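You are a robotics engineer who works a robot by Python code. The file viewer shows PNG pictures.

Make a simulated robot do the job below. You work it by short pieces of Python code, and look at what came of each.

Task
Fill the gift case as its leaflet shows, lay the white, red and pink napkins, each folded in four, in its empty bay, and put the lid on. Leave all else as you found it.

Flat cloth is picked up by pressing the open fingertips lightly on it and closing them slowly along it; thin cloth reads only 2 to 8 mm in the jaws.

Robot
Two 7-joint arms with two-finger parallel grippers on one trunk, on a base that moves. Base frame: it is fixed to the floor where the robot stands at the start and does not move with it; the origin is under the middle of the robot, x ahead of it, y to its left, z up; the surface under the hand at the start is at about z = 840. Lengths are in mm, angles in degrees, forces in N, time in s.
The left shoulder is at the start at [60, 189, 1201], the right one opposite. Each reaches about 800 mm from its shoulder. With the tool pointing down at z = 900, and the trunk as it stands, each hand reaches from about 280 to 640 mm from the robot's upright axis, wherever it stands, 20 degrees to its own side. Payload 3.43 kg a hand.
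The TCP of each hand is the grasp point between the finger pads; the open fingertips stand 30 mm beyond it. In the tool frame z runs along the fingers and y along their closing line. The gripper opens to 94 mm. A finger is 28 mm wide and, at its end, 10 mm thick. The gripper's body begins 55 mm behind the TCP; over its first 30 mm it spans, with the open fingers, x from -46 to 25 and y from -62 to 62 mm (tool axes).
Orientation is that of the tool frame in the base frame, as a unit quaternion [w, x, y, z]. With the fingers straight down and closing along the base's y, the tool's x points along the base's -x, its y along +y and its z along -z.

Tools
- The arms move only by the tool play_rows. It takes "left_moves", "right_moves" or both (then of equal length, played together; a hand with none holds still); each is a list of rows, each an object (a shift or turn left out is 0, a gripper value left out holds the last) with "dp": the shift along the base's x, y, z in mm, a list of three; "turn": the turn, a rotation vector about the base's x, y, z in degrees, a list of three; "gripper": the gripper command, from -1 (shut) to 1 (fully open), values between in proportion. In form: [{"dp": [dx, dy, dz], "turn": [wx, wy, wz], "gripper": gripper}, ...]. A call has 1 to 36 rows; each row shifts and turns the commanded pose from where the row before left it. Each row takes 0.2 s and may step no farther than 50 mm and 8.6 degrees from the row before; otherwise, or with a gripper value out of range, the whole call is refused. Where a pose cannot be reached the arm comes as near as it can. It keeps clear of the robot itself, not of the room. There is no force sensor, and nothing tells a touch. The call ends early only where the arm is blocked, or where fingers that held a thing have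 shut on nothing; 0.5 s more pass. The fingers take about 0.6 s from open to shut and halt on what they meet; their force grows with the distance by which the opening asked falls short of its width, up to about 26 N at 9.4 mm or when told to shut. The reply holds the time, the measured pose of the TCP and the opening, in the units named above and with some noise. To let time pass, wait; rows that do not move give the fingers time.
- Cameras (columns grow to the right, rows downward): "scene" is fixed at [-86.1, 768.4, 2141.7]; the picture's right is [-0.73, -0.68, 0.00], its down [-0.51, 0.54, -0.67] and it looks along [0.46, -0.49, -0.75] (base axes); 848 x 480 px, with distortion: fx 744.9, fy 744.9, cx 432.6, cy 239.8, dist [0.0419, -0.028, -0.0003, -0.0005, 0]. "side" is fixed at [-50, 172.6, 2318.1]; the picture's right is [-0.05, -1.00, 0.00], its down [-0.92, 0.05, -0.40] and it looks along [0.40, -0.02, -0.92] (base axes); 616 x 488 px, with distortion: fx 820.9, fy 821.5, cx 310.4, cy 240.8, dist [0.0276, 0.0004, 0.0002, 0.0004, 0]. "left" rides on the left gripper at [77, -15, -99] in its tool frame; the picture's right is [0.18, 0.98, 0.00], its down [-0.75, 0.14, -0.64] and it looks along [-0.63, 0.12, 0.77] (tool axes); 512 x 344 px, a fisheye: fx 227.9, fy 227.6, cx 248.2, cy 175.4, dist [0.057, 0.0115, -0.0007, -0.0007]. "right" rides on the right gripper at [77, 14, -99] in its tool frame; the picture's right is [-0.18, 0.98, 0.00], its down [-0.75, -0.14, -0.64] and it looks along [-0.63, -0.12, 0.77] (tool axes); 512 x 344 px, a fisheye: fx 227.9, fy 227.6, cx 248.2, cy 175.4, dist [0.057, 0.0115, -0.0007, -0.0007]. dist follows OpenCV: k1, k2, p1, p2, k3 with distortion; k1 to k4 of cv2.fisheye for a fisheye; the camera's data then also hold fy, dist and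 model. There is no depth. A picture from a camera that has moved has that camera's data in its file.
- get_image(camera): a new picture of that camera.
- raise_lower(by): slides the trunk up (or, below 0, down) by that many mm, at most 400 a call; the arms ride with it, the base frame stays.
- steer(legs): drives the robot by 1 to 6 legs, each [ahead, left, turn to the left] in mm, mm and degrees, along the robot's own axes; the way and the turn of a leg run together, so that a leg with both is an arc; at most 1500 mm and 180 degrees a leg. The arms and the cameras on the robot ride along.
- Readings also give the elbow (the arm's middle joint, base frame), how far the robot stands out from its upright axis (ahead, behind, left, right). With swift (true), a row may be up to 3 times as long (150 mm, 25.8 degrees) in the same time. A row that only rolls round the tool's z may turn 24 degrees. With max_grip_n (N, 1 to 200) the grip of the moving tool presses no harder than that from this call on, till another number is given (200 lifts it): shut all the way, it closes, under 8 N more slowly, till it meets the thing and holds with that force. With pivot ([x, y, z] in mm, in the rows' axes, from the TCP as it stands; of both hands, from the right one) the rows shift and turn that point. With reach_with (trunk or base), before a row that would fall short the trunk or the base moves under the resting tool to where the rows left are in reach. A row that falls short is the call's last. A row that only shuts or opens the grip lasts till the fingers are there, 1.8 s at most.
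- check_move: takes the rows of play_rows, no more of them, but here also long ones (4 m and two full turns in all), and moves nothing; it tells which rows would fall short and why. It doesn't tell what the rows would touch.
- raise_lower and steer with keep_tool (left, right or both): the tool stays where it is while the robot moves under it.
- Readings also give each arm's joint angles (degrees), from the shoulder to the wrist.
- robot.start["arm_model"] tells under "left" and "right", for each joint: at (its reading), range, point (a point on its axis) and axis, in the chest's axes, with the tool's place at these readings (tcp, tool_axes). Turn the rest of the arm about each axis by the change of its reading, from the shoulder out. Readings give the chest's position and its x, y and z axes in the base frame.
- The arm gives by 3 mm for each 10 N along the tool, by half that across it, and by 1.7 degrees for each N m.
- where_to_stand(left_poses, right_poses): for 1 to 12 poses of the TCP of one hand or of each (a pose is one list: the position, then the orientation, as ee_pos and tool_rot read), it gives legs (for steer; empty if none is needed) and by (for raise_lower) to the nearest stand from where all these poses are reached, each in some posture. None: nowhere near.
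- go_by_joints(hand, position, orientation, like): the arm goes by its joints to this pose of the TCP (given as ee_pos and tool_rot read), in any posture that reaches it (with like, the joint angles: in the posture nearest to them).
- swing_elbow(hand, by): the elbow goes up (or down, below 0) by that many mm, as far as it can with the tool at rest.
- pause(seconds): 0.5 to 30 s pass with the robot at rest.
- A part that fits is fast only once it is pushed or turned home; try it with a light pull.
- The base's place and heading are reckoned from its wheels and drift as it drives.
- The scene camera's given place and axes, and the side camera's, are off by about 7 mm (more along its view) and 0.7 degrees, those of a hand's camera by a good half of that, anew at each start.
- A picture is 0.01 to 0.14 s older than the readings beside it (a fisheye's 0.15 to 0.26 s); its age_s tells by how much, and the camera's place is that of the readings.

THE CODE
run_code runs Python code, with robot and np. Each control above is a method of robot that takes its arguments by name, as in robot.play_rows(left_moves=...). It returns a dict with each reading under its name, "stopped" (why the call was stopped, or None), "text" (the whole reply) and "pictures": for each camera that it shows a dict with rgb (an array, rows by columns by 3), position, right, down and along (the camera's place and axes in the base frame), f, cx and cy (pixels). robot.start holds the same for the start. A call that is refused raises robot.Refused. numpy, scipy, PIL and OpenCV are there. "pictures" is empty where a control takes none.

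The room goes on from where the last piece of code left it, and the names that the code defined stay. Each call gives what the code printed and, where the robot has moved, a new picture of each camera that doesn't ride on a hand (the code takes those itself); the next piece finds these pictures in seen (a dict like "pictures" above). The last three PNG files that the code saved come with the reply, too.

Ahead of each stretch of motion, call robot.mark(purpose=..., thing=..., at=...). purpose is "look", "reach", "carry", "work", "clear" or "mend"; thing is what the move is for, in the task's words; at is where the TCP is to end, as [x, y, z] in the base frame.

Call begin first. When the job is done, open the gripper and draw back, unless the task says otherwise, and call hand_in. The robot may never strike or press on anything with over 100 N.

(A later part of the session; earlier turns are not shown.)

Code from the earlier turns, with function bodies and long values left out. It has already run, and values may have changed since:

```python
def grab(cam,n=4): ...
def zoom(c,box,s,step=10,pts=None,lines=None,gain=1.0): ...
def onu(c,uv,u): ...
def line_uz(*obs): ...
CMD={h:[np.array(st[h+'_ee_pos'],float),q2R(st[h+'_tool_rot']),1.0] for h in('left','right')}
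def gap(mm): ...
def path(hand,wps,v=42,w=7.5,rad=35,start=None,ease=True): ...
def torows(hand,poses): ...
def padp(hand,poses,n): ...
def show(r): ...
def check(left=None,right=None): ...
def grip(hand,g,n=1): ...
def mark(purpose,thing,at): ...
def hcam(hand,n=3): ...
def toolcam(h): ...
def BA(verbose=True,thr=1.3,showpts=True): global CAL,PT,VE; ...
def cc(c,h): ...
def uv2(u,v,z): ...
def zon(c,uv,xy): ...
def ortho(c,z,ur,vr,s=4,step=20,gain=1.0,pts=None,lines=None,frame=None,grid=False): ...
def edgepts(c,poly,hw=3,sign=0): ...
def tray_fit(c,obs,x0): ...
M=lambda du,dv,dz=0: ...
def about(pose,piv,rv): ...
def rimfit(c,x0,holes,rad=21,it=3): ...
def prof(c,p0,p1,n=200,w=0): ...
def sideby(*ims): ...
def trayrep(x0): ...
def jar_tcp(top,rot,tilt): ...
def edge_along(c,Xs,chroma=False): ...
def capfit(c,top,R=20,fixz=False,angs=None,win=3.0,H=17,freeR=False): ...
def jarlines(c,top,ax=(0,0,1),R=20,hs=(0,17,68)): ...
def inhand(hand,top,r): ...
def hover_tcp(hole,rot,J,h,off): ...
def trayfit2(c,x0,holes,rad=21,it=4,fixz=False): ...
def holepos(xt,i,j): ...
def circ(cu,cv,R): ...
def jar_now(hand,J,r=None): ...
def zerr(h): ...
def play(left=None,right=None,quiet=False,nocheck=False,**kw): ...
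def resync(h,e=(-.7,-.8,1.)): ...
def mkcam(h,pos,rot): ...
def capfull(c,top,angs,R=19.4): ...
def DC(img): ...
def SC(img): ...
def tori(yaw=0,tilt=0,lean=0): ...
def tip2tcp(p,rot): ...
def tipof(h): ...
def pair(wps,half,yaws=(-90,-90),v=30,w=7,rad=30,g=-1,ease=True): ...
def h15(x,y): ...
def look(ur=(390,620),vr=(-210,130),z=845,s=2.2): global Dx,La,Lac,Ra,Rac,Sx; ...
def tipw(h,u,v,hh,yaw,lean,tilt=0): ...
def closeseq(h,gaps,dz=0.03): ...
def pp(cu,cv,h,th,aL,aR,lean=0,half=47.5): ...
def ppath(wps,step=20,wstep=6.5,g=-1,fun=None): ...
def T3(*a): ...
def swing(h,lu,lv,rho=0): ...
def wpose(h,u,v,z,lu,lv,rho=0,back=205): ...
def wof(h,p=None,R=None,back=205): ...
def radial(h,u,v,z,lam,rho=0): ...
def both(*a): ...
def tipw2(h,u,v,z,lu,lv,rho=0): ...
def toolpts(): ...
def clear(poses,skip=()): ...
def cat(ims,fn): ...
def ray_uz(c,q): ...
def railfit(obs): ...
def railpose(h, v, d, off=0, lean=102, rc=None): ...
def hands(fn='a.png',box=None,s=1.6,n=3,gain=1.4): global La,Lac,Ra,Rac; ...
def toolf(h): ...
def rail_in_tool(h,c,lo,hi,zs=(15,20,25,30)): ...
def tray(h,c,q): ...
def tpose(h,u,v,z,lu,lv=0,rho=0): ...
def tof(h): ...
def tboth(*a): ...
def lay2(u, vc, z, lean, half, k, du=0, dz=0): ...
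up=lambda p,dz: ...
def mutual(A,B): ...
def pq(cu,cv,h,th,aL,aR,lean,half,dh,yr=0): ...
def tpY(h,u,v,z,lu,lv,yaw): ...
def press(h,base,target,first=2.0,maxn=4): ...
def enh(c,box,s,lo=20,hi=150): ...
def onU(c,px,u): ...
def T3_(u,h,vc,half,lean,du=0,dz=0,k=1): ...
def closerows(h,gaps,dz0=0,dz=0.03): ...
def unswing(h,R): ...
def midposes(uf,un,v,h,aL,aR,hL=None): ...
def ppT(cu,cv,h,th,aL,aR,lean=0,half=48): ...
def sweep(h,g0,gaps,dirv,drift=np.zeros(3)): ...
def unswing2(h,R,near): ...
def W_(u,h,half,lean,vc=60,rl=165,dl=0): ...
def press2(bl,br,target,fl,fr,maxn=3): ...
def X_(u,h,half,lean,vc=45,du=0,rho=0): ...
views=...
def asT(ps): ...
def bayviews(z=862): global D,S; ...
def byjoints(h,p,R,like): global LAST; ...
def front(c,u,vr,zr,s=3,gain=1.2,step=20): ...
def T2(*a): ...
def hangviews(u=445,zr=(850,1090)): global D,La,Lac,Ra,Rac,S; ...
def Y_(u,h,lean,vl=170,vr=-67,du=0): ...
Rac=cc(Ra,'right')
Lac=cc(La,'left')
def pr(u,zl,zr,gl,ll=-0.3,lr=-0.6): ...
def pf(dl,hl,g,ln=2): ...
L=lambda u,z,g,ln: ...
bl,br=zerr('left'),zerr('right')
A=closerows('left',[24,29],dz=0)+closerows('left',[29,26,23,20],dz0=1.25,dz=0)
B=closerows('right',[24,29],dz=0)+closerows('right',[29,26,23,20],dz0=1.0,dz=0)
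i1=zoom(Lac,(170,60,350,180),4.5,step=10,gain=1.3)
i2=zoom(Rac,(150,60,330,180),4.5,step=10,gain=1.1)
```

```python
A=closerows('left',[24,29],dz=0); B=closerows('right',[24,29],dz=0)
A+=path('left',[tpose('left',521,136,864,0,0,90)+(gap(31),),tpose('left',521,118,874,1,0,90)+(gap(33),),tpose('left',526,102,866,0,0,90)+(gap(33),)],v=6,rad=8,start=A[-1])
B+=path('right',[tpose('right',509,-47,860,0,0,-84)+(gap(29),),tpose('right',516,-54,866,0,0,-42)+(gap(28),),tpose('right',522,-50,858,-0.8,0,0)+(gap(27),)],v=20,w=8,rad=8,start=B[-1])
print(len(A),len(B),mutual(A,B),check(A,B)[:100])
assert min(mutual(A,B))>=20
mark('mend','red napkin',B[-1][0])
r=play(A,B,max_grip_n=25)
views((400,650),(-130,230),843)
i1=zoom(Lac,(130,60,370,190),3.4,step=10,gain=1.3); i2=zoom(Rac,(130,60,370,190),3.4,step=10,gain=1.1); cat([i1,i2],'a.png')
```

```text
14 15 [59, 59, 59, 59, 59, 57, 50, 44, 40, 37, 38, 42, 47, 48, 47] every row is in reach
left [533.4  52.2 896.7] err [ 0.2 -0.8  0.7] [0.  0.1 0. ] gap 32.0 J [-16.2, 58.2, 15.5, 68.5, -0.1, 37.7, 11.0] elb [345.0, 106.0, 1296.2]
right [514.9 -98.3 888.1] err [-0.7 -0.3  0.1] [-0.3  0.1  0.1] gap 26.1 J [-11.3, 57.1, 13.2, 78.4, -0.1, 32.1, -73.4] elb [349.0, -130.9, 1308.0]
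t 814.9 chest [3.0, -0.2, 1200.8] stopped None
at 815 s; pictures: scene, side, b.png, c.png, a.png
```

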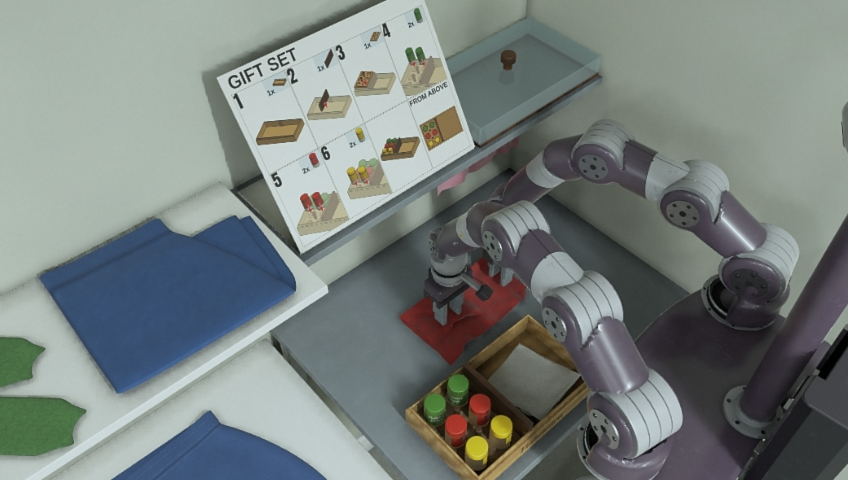

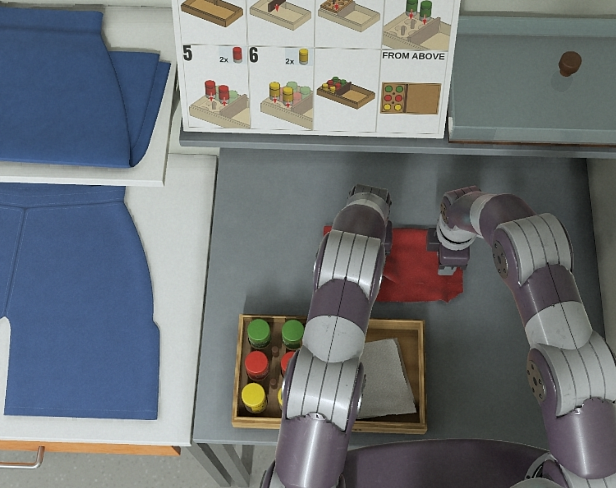

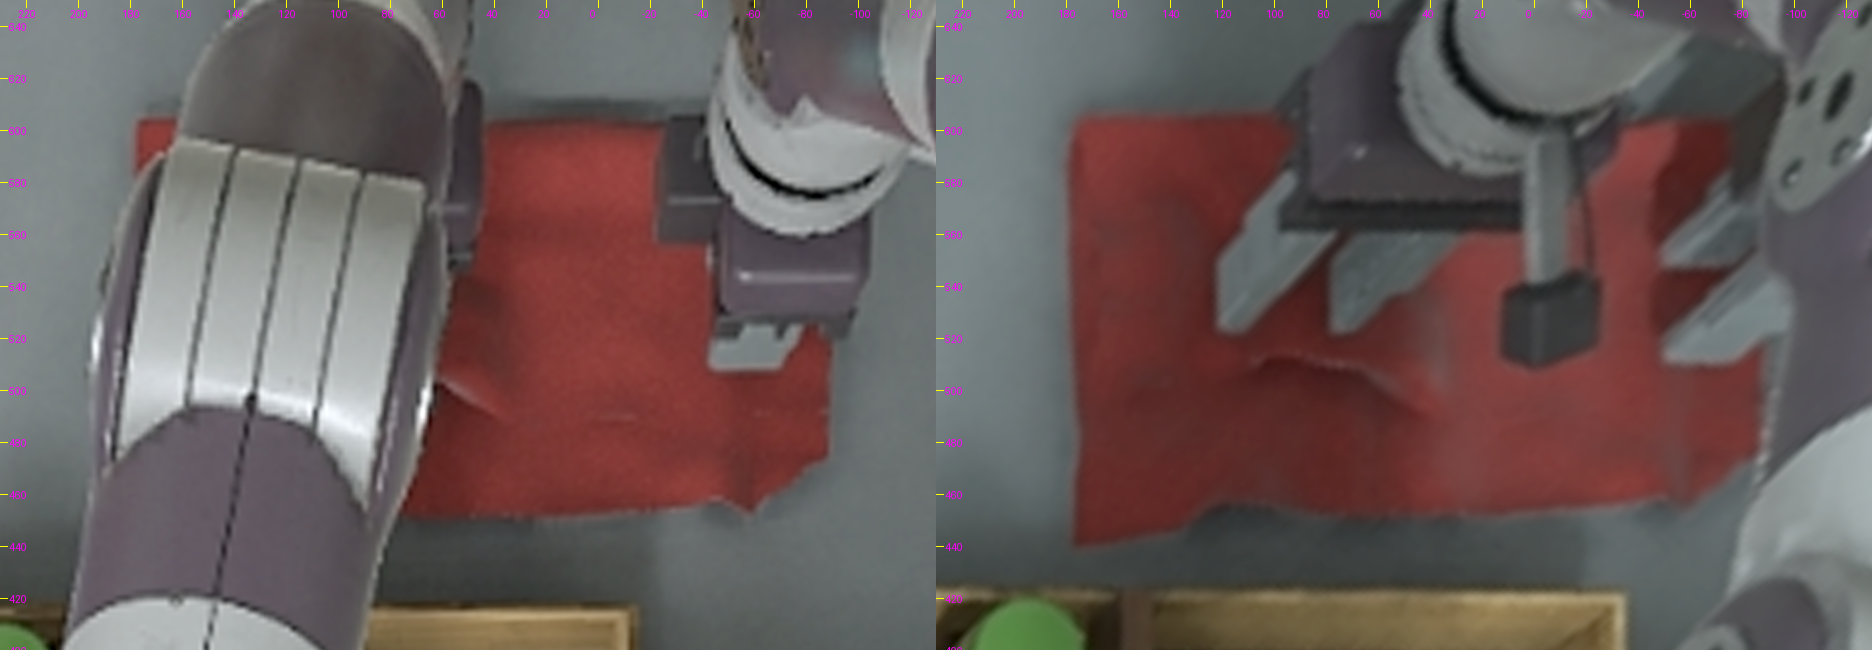

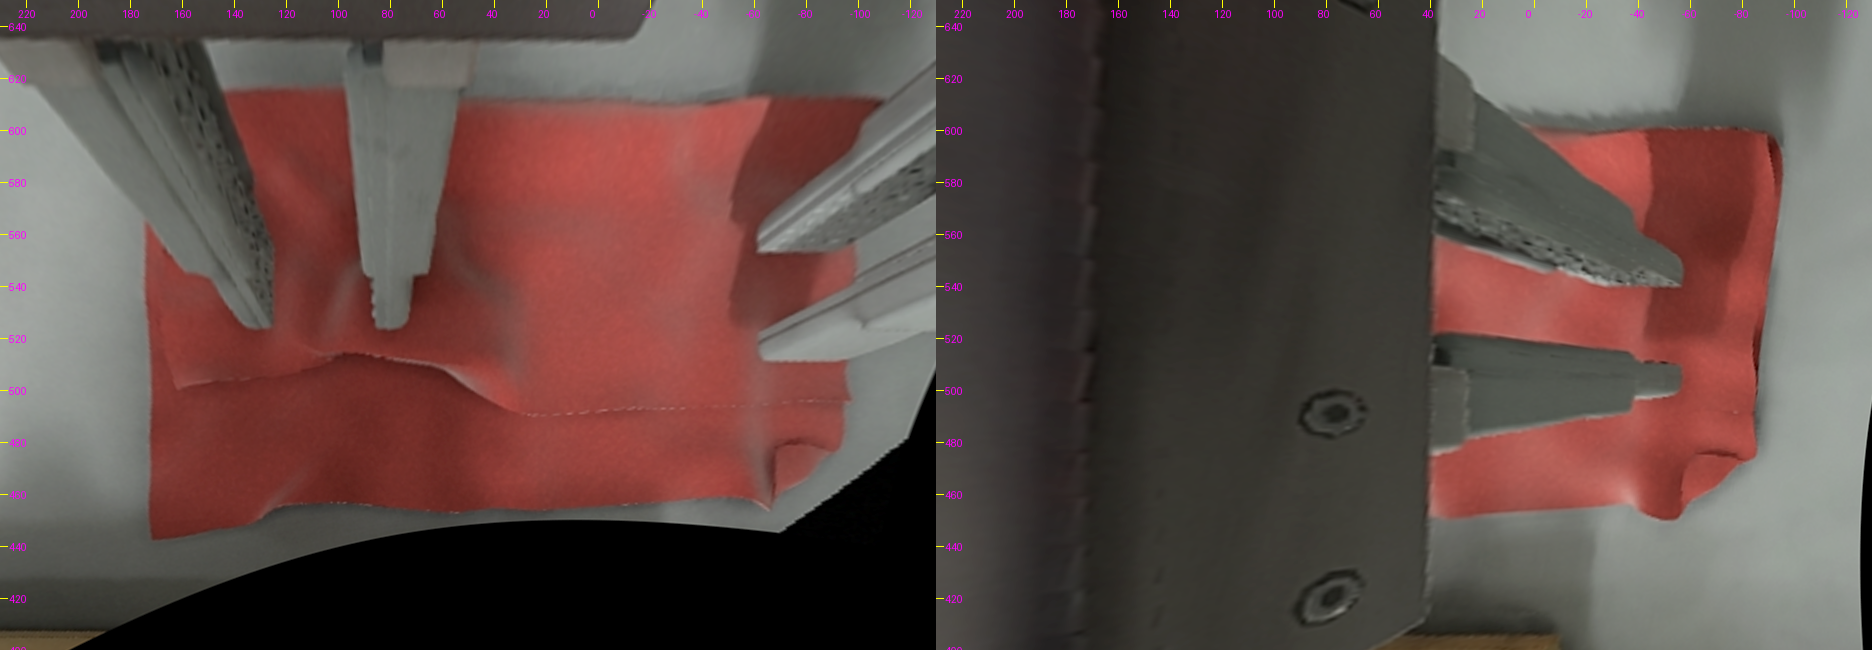

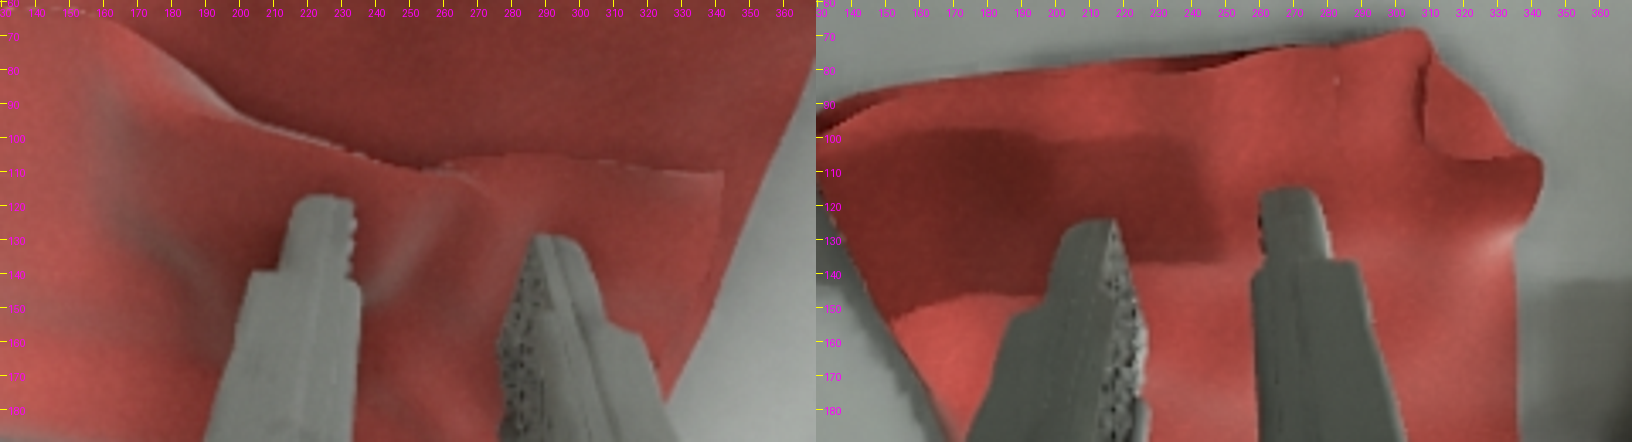

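```python
A=path('left',[tpose('left',526,100,846,0,0,90)+(gap(34),)],v=9)
B=path('right',[tpose('right',519,-68,852,-0.8,0,0)+(gap(27),),tpose('right',519,-69,841.8,-0.8,0,0)+(gap(27),)],v=11,rad=5)
r=play(A,B,max_grip_n=25,quiet=True)
bl,br=zerr('left'),zerr('right'); print(bl,br)
press2(bl,br,1.2,3.0,3.1)
r=play(closerows('left',[30,26,22]),closerows('right',[27,23.5,20]),max_grip_n=25)
hands('a.png'); i1=zoom(Lac,(170,60,350,180),4.5,step=10,gain=1.3); i2=zoom(Rac,(170,70,350,190),4.5,step=10,gain=1.1); cat([i1,i2],'a.png')
```

```text
0.2999999999999545 -0.2970757202790537
left 843.0 over 1.2
right 838.7 over 1.6
left [532.8  50.2 874.6] err [-0.2 -0.8  1.7] [-0.2  0.   0.1] gap 22.2 J [-16.3, 61.5, 15.7, 66.3, 0.4, 36.3, 10.7] elb [350.1, 103.9, 1277.8]
right [ 511.6 -117.3  870.3] err [ 0.8 -0.6  1.7] [-0.1 -0.2  0. ] gap 20.2 J [-9.0, 58.5, 14.5, 78.3, 0.2, 29.2, -75.8] elb [354.0, -142.0, 1296.9]
t 823.1 chest [2.2, -0.2, 1200.9] stopped None
at 823 s; pictures: scene, side, a.png
```

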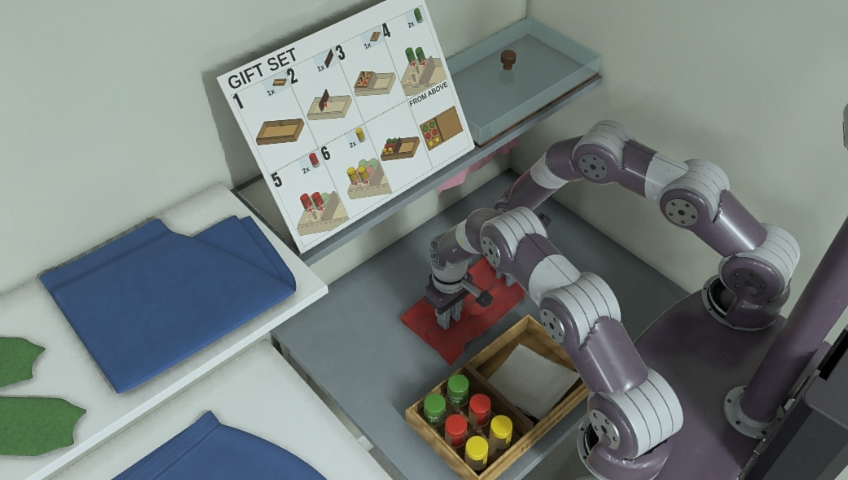

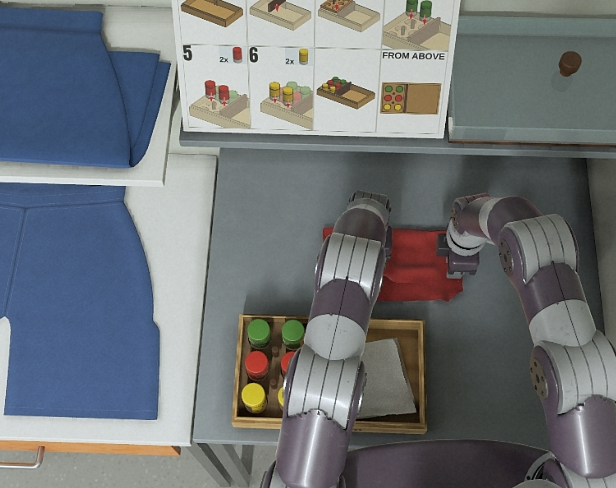

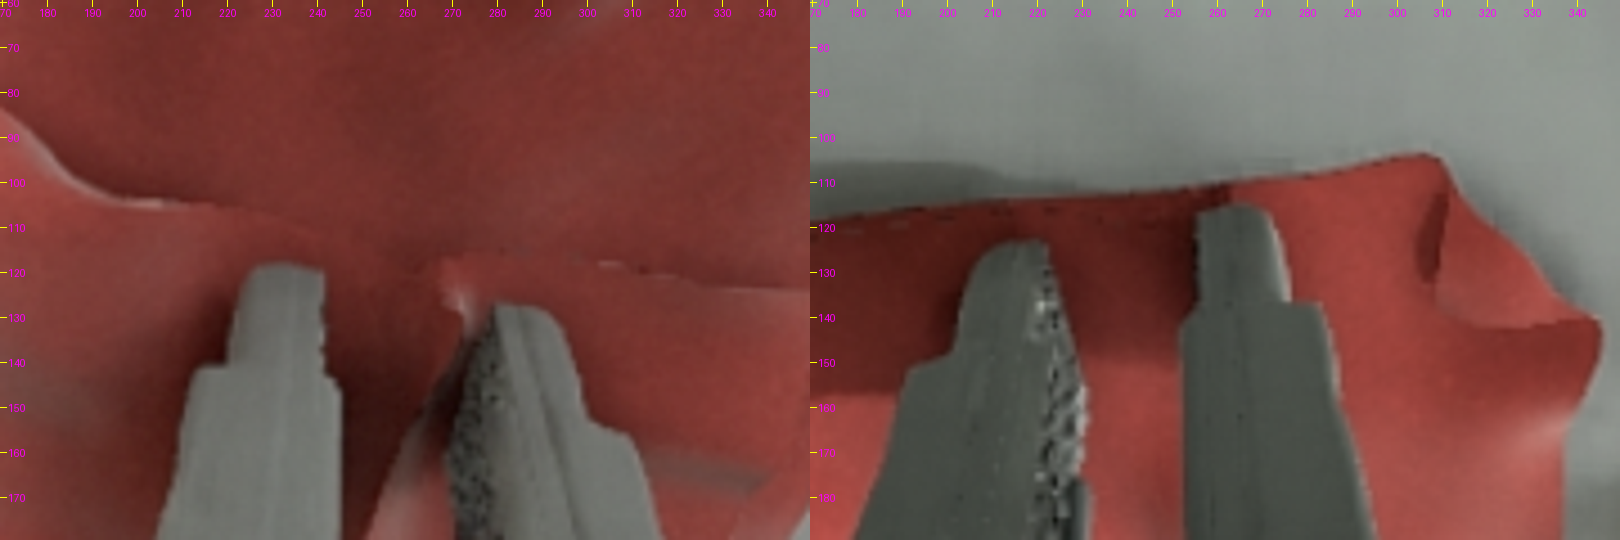

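```python
r=play(closerows('left',[17,12]),closerows('right',[16,12.5]),max_grip_n=25)
hands('a.png'); i1=zoom(Lac,(170,60,350,180),4.5,step=10,gain=1.3); i2=zoom(Rac,(170,70,350,190),4.5,step=10,gain=1.1); cat([i1,i2],'a.png')
D=DC(grab('side',4)); cat([ortho(D,843,(430,630),(-110,90),s=4,gain=1.2),ortho(Lac,843,(430,630),(-110,90),s=4,gain=1.2)],'b.png')
```

```text
left [532.7  49.9 874.6] err [-0.3 -1.1  1.7] [0.  0.1 0.1] gap 11.8 J [-16.4, 61.5, 15.7, 66.2, 0.0, 36.5, 11.4] elb [349.8, 103.0, 1278.0]
right [ 511.9 -117.4  870.2] err [ 1.1 -0.7  1.6] [-0.4 -0.1  0.1] gap 11.2 J [-9.2, 58.5, 14.5, 78.3, -0.5, 29.2, -75.1] elb [353.9, -140.9, 1297.1]
t 824.4 chest [2.4, -0.1, 1200.9] stopped None
at 824 s; pictures: scene, side, a.png, b.png
```

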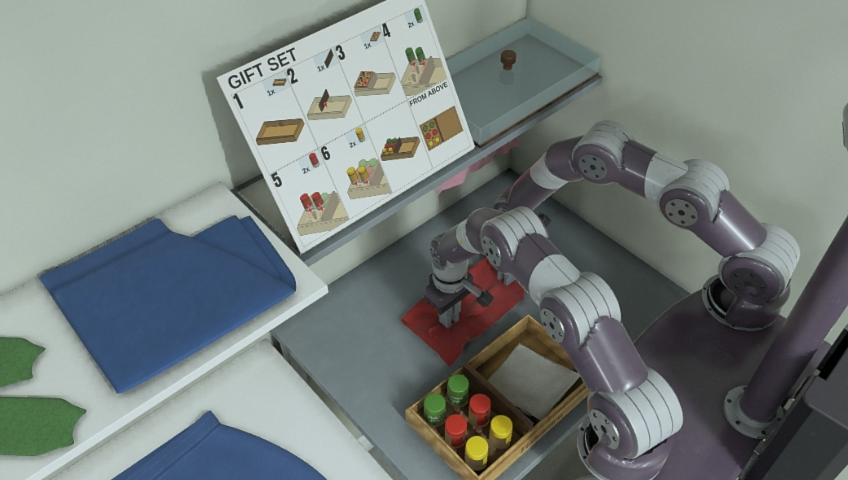

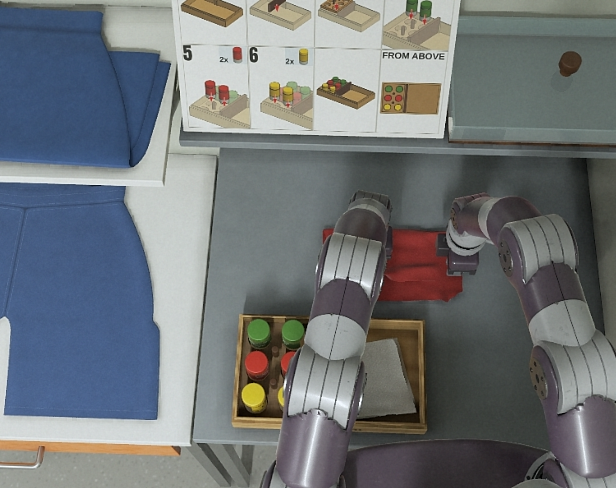

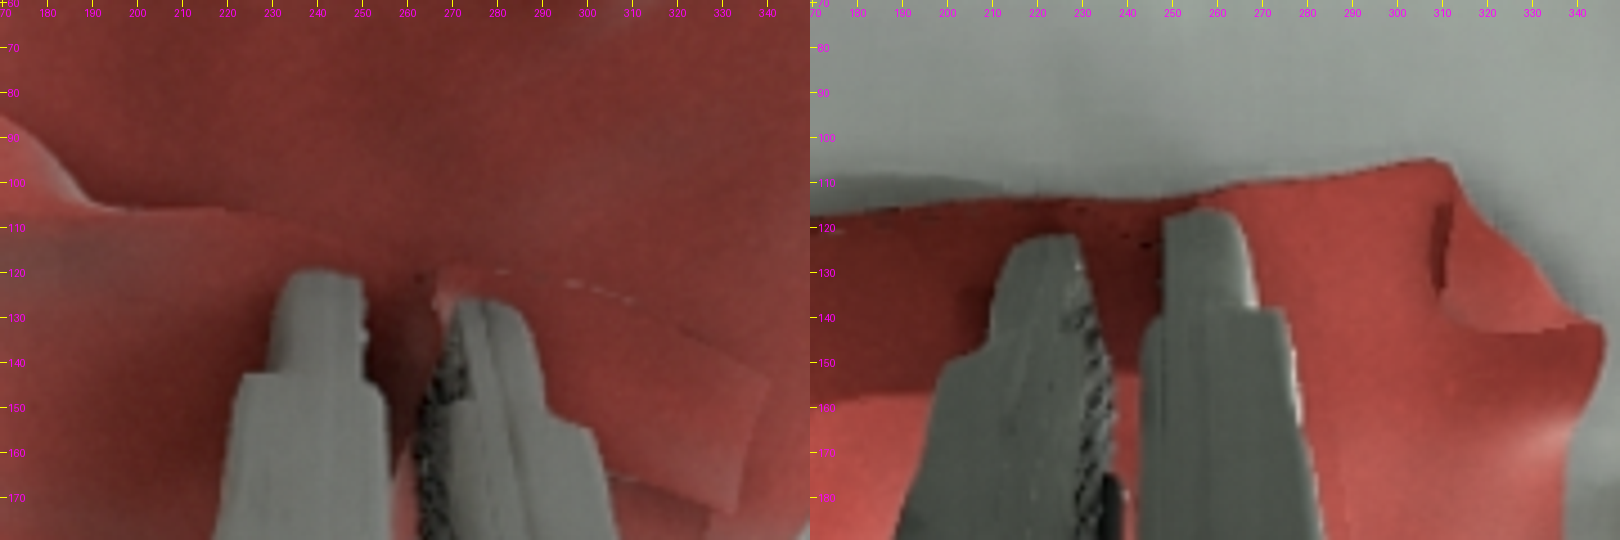

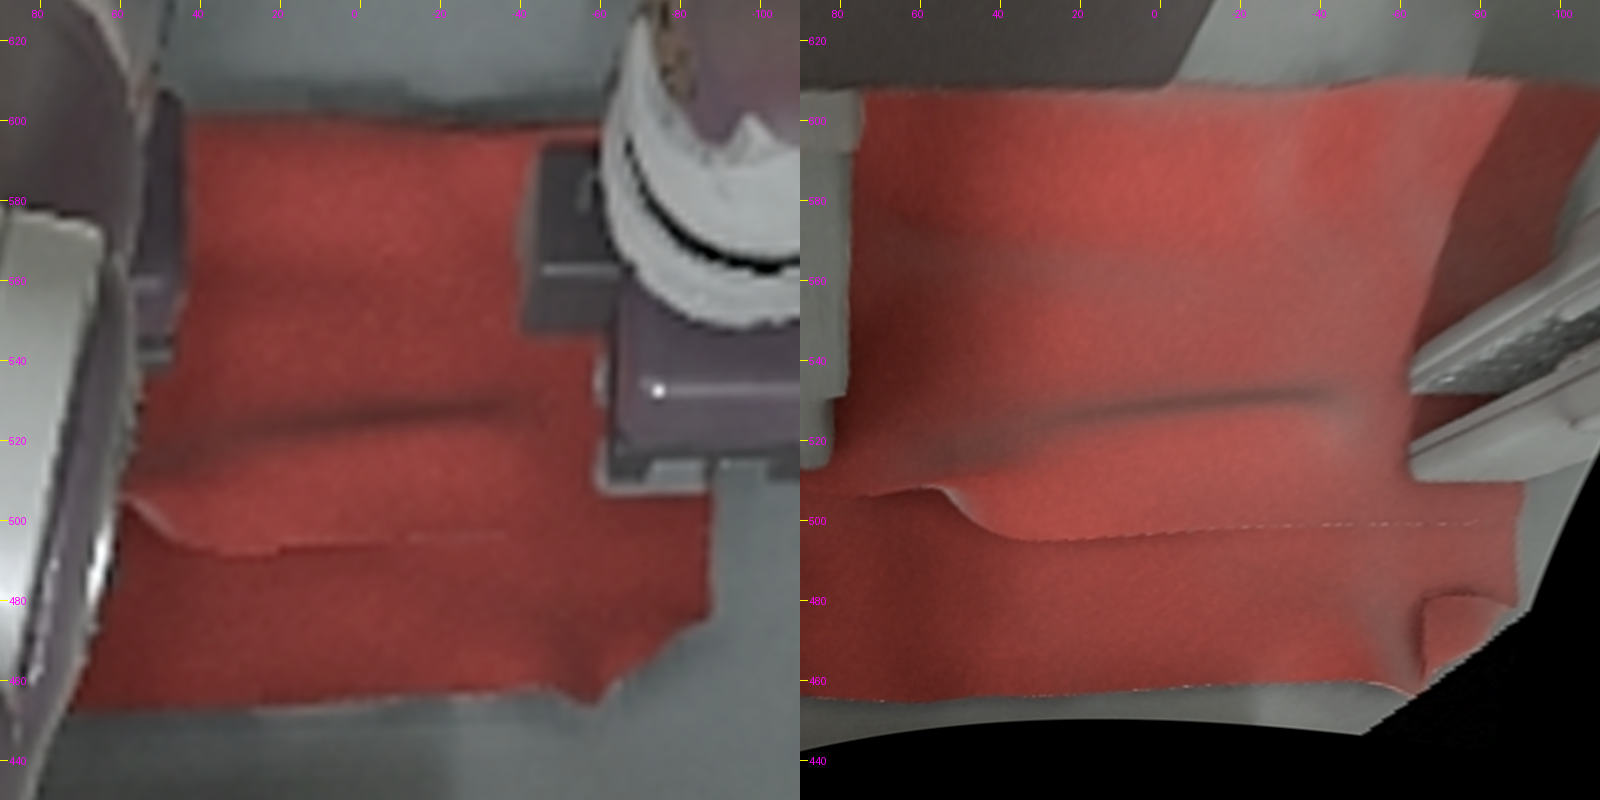

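```python
A=closerows('left',[-1,-1,-1],dz0=0.8)
B=path('right',[tpose('right',519,-68,850,-0.8,0,0)+(gap(14),),tpose('right',521,-48,860,-0.8,0,0)+(gap(28),),tpose('right',522,-33,852,-0.8,0,0)+(gap(30),)],v=11,rad=6)
print(mutual(A,B))
r=play(A,B,max_grip_n=25)
hands('a.png'); i1=zoom(Lac,(170,60,350,180),4.5,step=10,gain=1.3); i2=zoom(Rac,(170,50,350,190),4.5,step=10,gain=1.1); cat([i1,i2],'a.png')
D=DC(grab('side',4)); cat([ortho(D,843,(430,630),(-110,90),s=4,gain=1.2),ortho(Lac,843,(430,630),(-110,90),s=4,gain=1.2)],'b.png')
```

```text
[61, 58, 49, 41, 33, 29]
left [532.8  50.4 874.6] err [-0.2 -0.6  0.9] [0.  0.3 0.3] gap 2.1 J [-16.3, 61.6, 15.6, 66.2, 0.1, 36.7, 11.2] elb [349.9, 104.1, 1278.0]
right [517.1 -82.2 882. ] err [-0.  -1.1  0. ] [-0.1  0.3  0.1] gap 28.2 J [-13.1, 58.9, 13.0, 76.1, 0.4, 32.9, -72.0] elb [349.8, -120.9, 1299.1]
t 826.0 chest [2.9, -0.3, 1200.8] stopped None
at 826 s; pictures: scene, side, a.png, b.png
```

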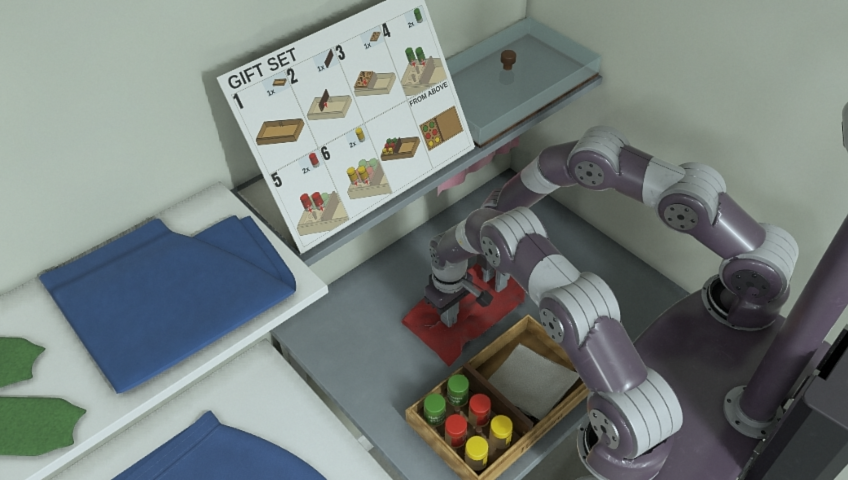

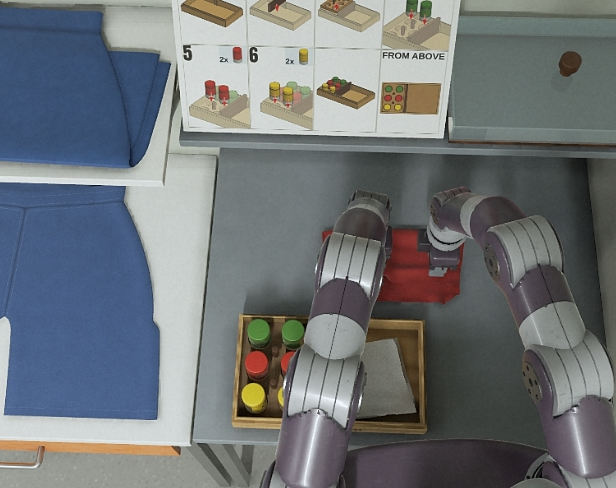

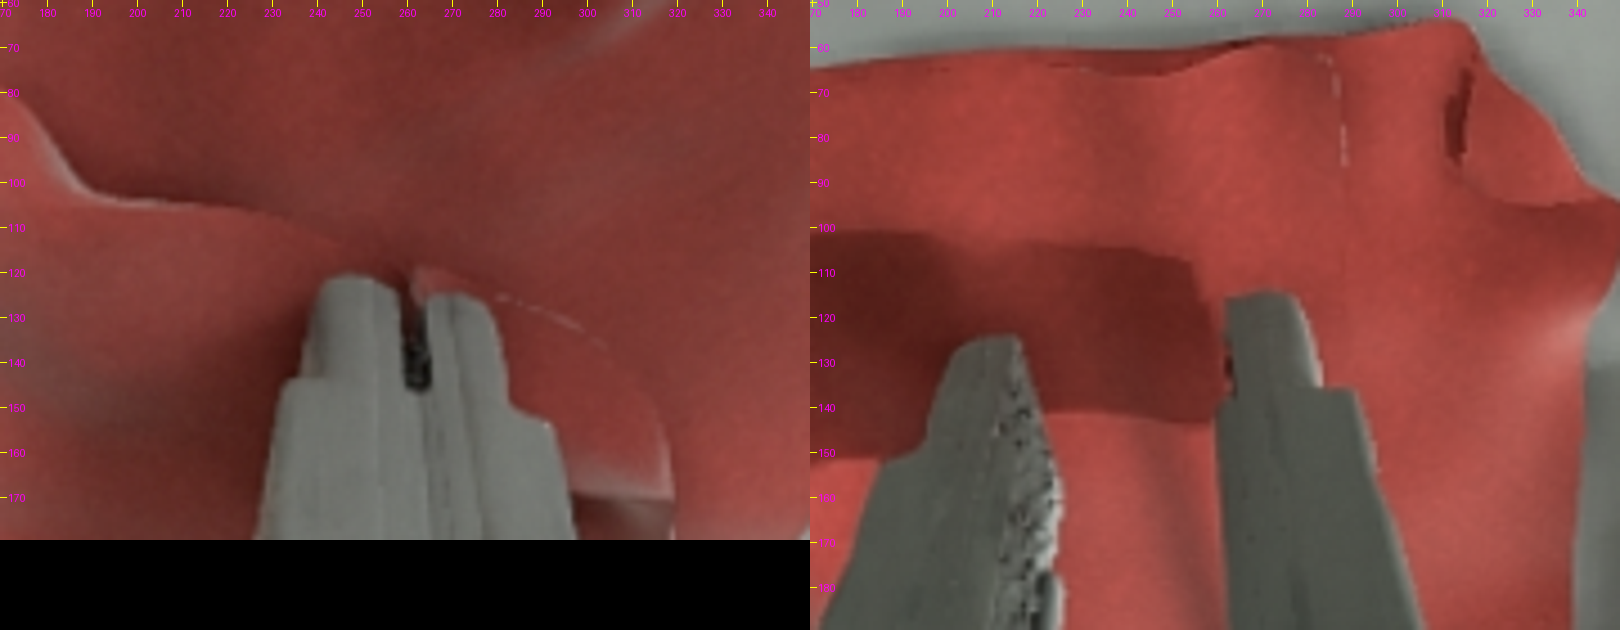

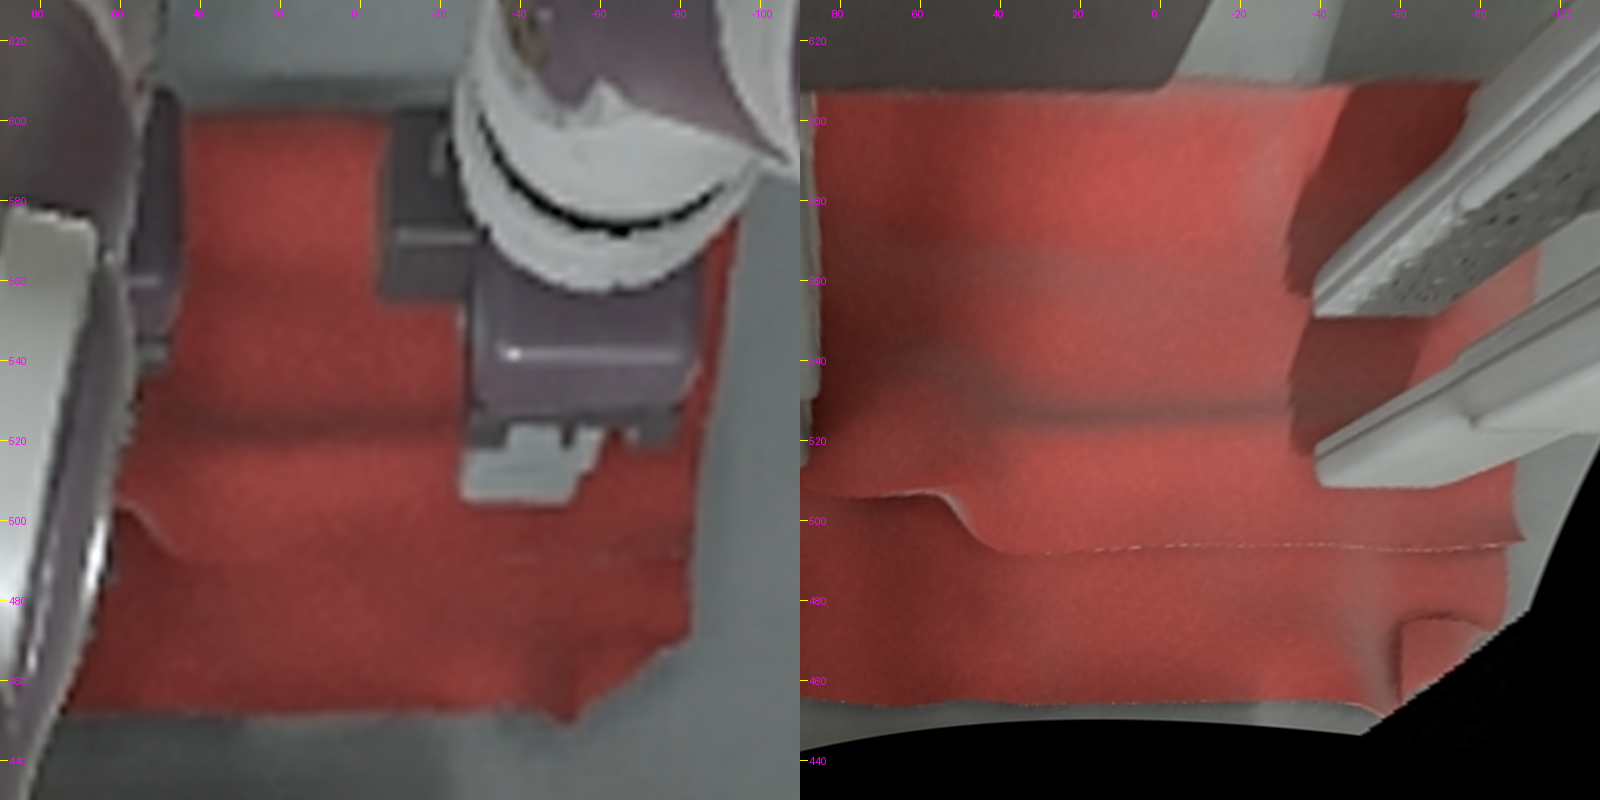

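```python
B=path('right',[tpose('right',519,-35,841.8,-0.8,0,0)+(gap(31),)],v=7)
r=play(None,B,max_grip_n=25,quiet=True)
br=zerr('right'); print(br)
press('right',br,1.6,first=3.2,maxn=2)
r=play(None,closerows('right',[27,23.5,20]),max_grip_n=25)
hands('a.png'); i2=zoom(Rac,(170,50,350,190),4.5,step=10,gain=1.1); cat([i2,ortho(Lac,843,(430,630),(-110,90),s=3.2,gain=1.2)],'a.png')
```

```text
-0.2970757202790537
right cmd 868.6 rep 869.8 over 1.5
left [532.7  50.4 874.5] err [-0.3 -0.6  0.8] [-0.1  0.3  0.3] gap 2.1 J [-16.3, 61.7, 15.6, 66.1, 0.1, 36.8, 11.2] elb [349.9, 104.1, 1278.0]
right [513.5 -83.5 869.7] err [-0.5 -0.7  1.2] [-0.1 -0.4  0.1] gap 20.2 J [-13.1, 59.6, 14.0, 76.3, 0.1, 30.4, -71.7] elb [350.9, -121.0, 1293.2]
t 833.1 chest [2.7, -0.2, 1200.8] stopped None
at 833 s; pictures: scene, side, a.png
```

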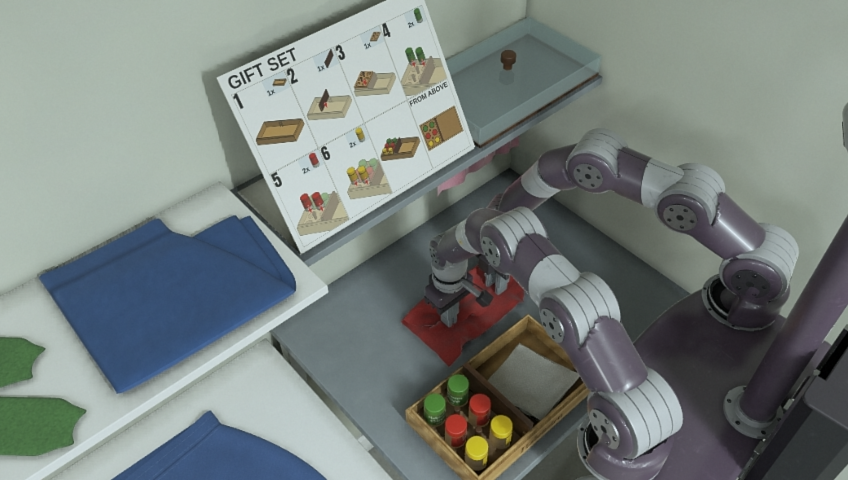

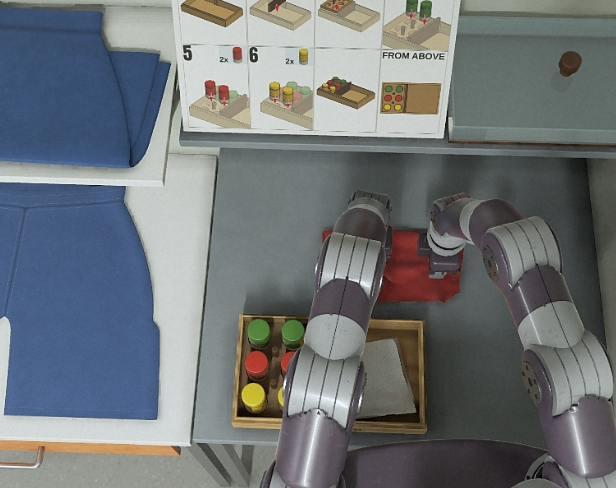

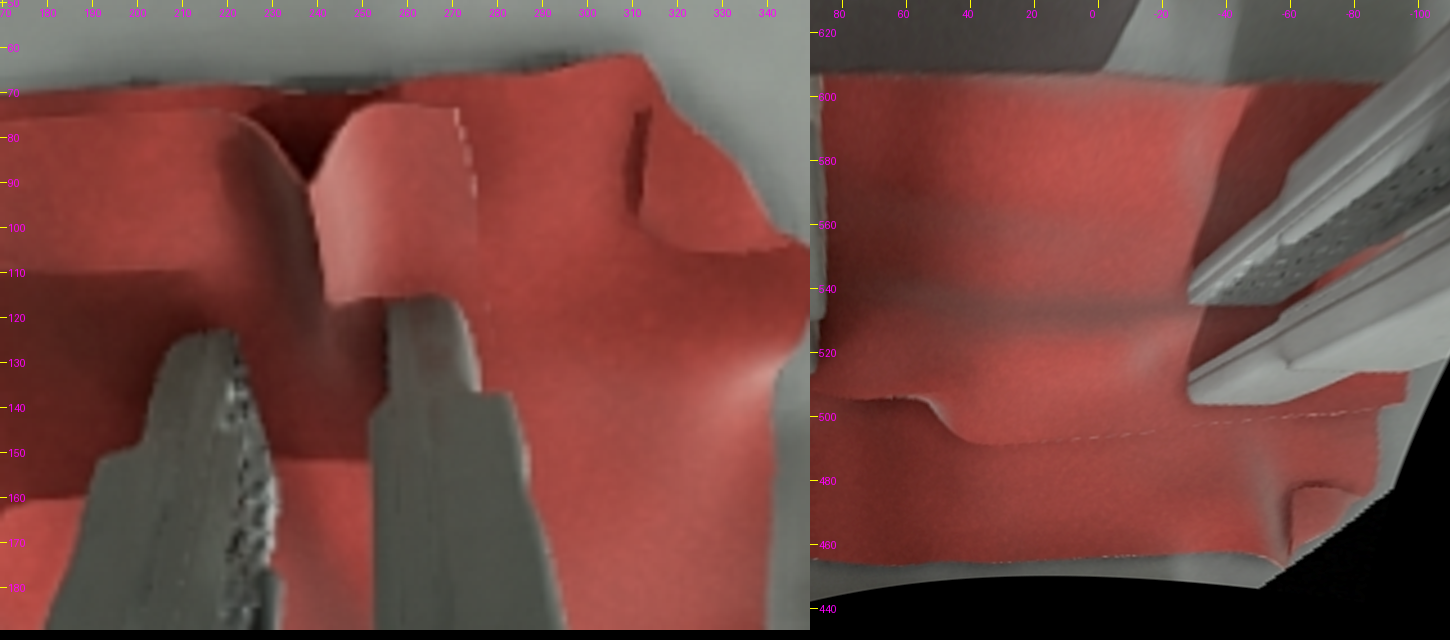

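```python
z=tof('right')[2]
Rr=lambda u,zz,g:tpose('right',u,-35,zz,-0.8,0,0)+(g,)
B=[Rr(517.5,z+0.2,gap(16)),Rr(515.5,z+0.4,gap(12)),Rr(513,z+0.8,-1),Rr(511,z+0.9,-1),Rr(510.5,z+1.0,-1)]
r=play(None,B,max_grip_n=25)
assert r['right_finger_gap']>1
w0=tuple(tof('left'))+tuple(tof('right'))
w1=(525,101,849,0,0,90, 510.5,-35,842,-0.8,0,0)
w2=(500,105,851,2,0,90, 508,-36,842.5,-0.8,0,0)
w3=(478,107,849,3,0,90, 505,-36,842.5,-0.8,0,0)
A,B=ppath([w0,w1,w2,w3],step=8,fun=tboth)
print(len(A),min(mutual(A,B)),clear(A),clear(B))
mark('work','red napkin',A[-1][0])
r=play(A,B,max_grip_n=25)
views((400,650),(-130,230),843)
```

```text
left [532.6  50.2 874.5] err [-0.4 -0.8  0.8] [-0.1  0.3  0.1] gap 2.1 J [-16.4, 61.6, 15.6, 66.1, 0.2, 36.8, 11.1] elb [349.9, 104.1, 1278.0]
right [505.5 -82.5 870.4] err [-0.  -0.5  0.9] [-0.3 -0.2  0. ] gap 4.5 J [-13.5, 58.4, 14.8, 78.0, -0.2, 29.4, -71.0] elb [349.0, -119.1, 1297.0]
t 834.3 chest [2.7, -0.1, 1200.8] stopped None
9 28 {'shelf': (101, 4), 'leaflet': (116, 4), 'wshelf': (273, 6), 'wall': (379, 0), 'case': (55, 8), 'jars': (58, 8), 'table': (7, 0)} {'shelf': (111, 1), 'leaflet': (126, 2), 'wshelf': (408, 2), 'wall': (210, 8), 'case': (51, 8), 'jars': (177, 8), 'table': (1, 0)}
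left [484.3  61.2 879.6] err [ 0.  -1.3  0.6] [-0.1  0.3  0.1] gap 2.1 J [-17.0, 49.8, 23.7, 81.0, -1.3, 22.7, 13.0] elb [331.0, 105.9, 1315.0]
right [499.5 -83.1 872.8] err [-0.4 -0.6  0.3] [-0.  0.  0.] gap 1.8 J [-13.5, 57.0, 15.4, 79.6, 0.2, 28.5, -71.4] elb [347.1, -120.0, 1302.1]
t 836.6 chest [2.8, -0.2, 1200.8] stopped None
at 837 s; pictures: scene, side, a.png, b.png, c.png
```

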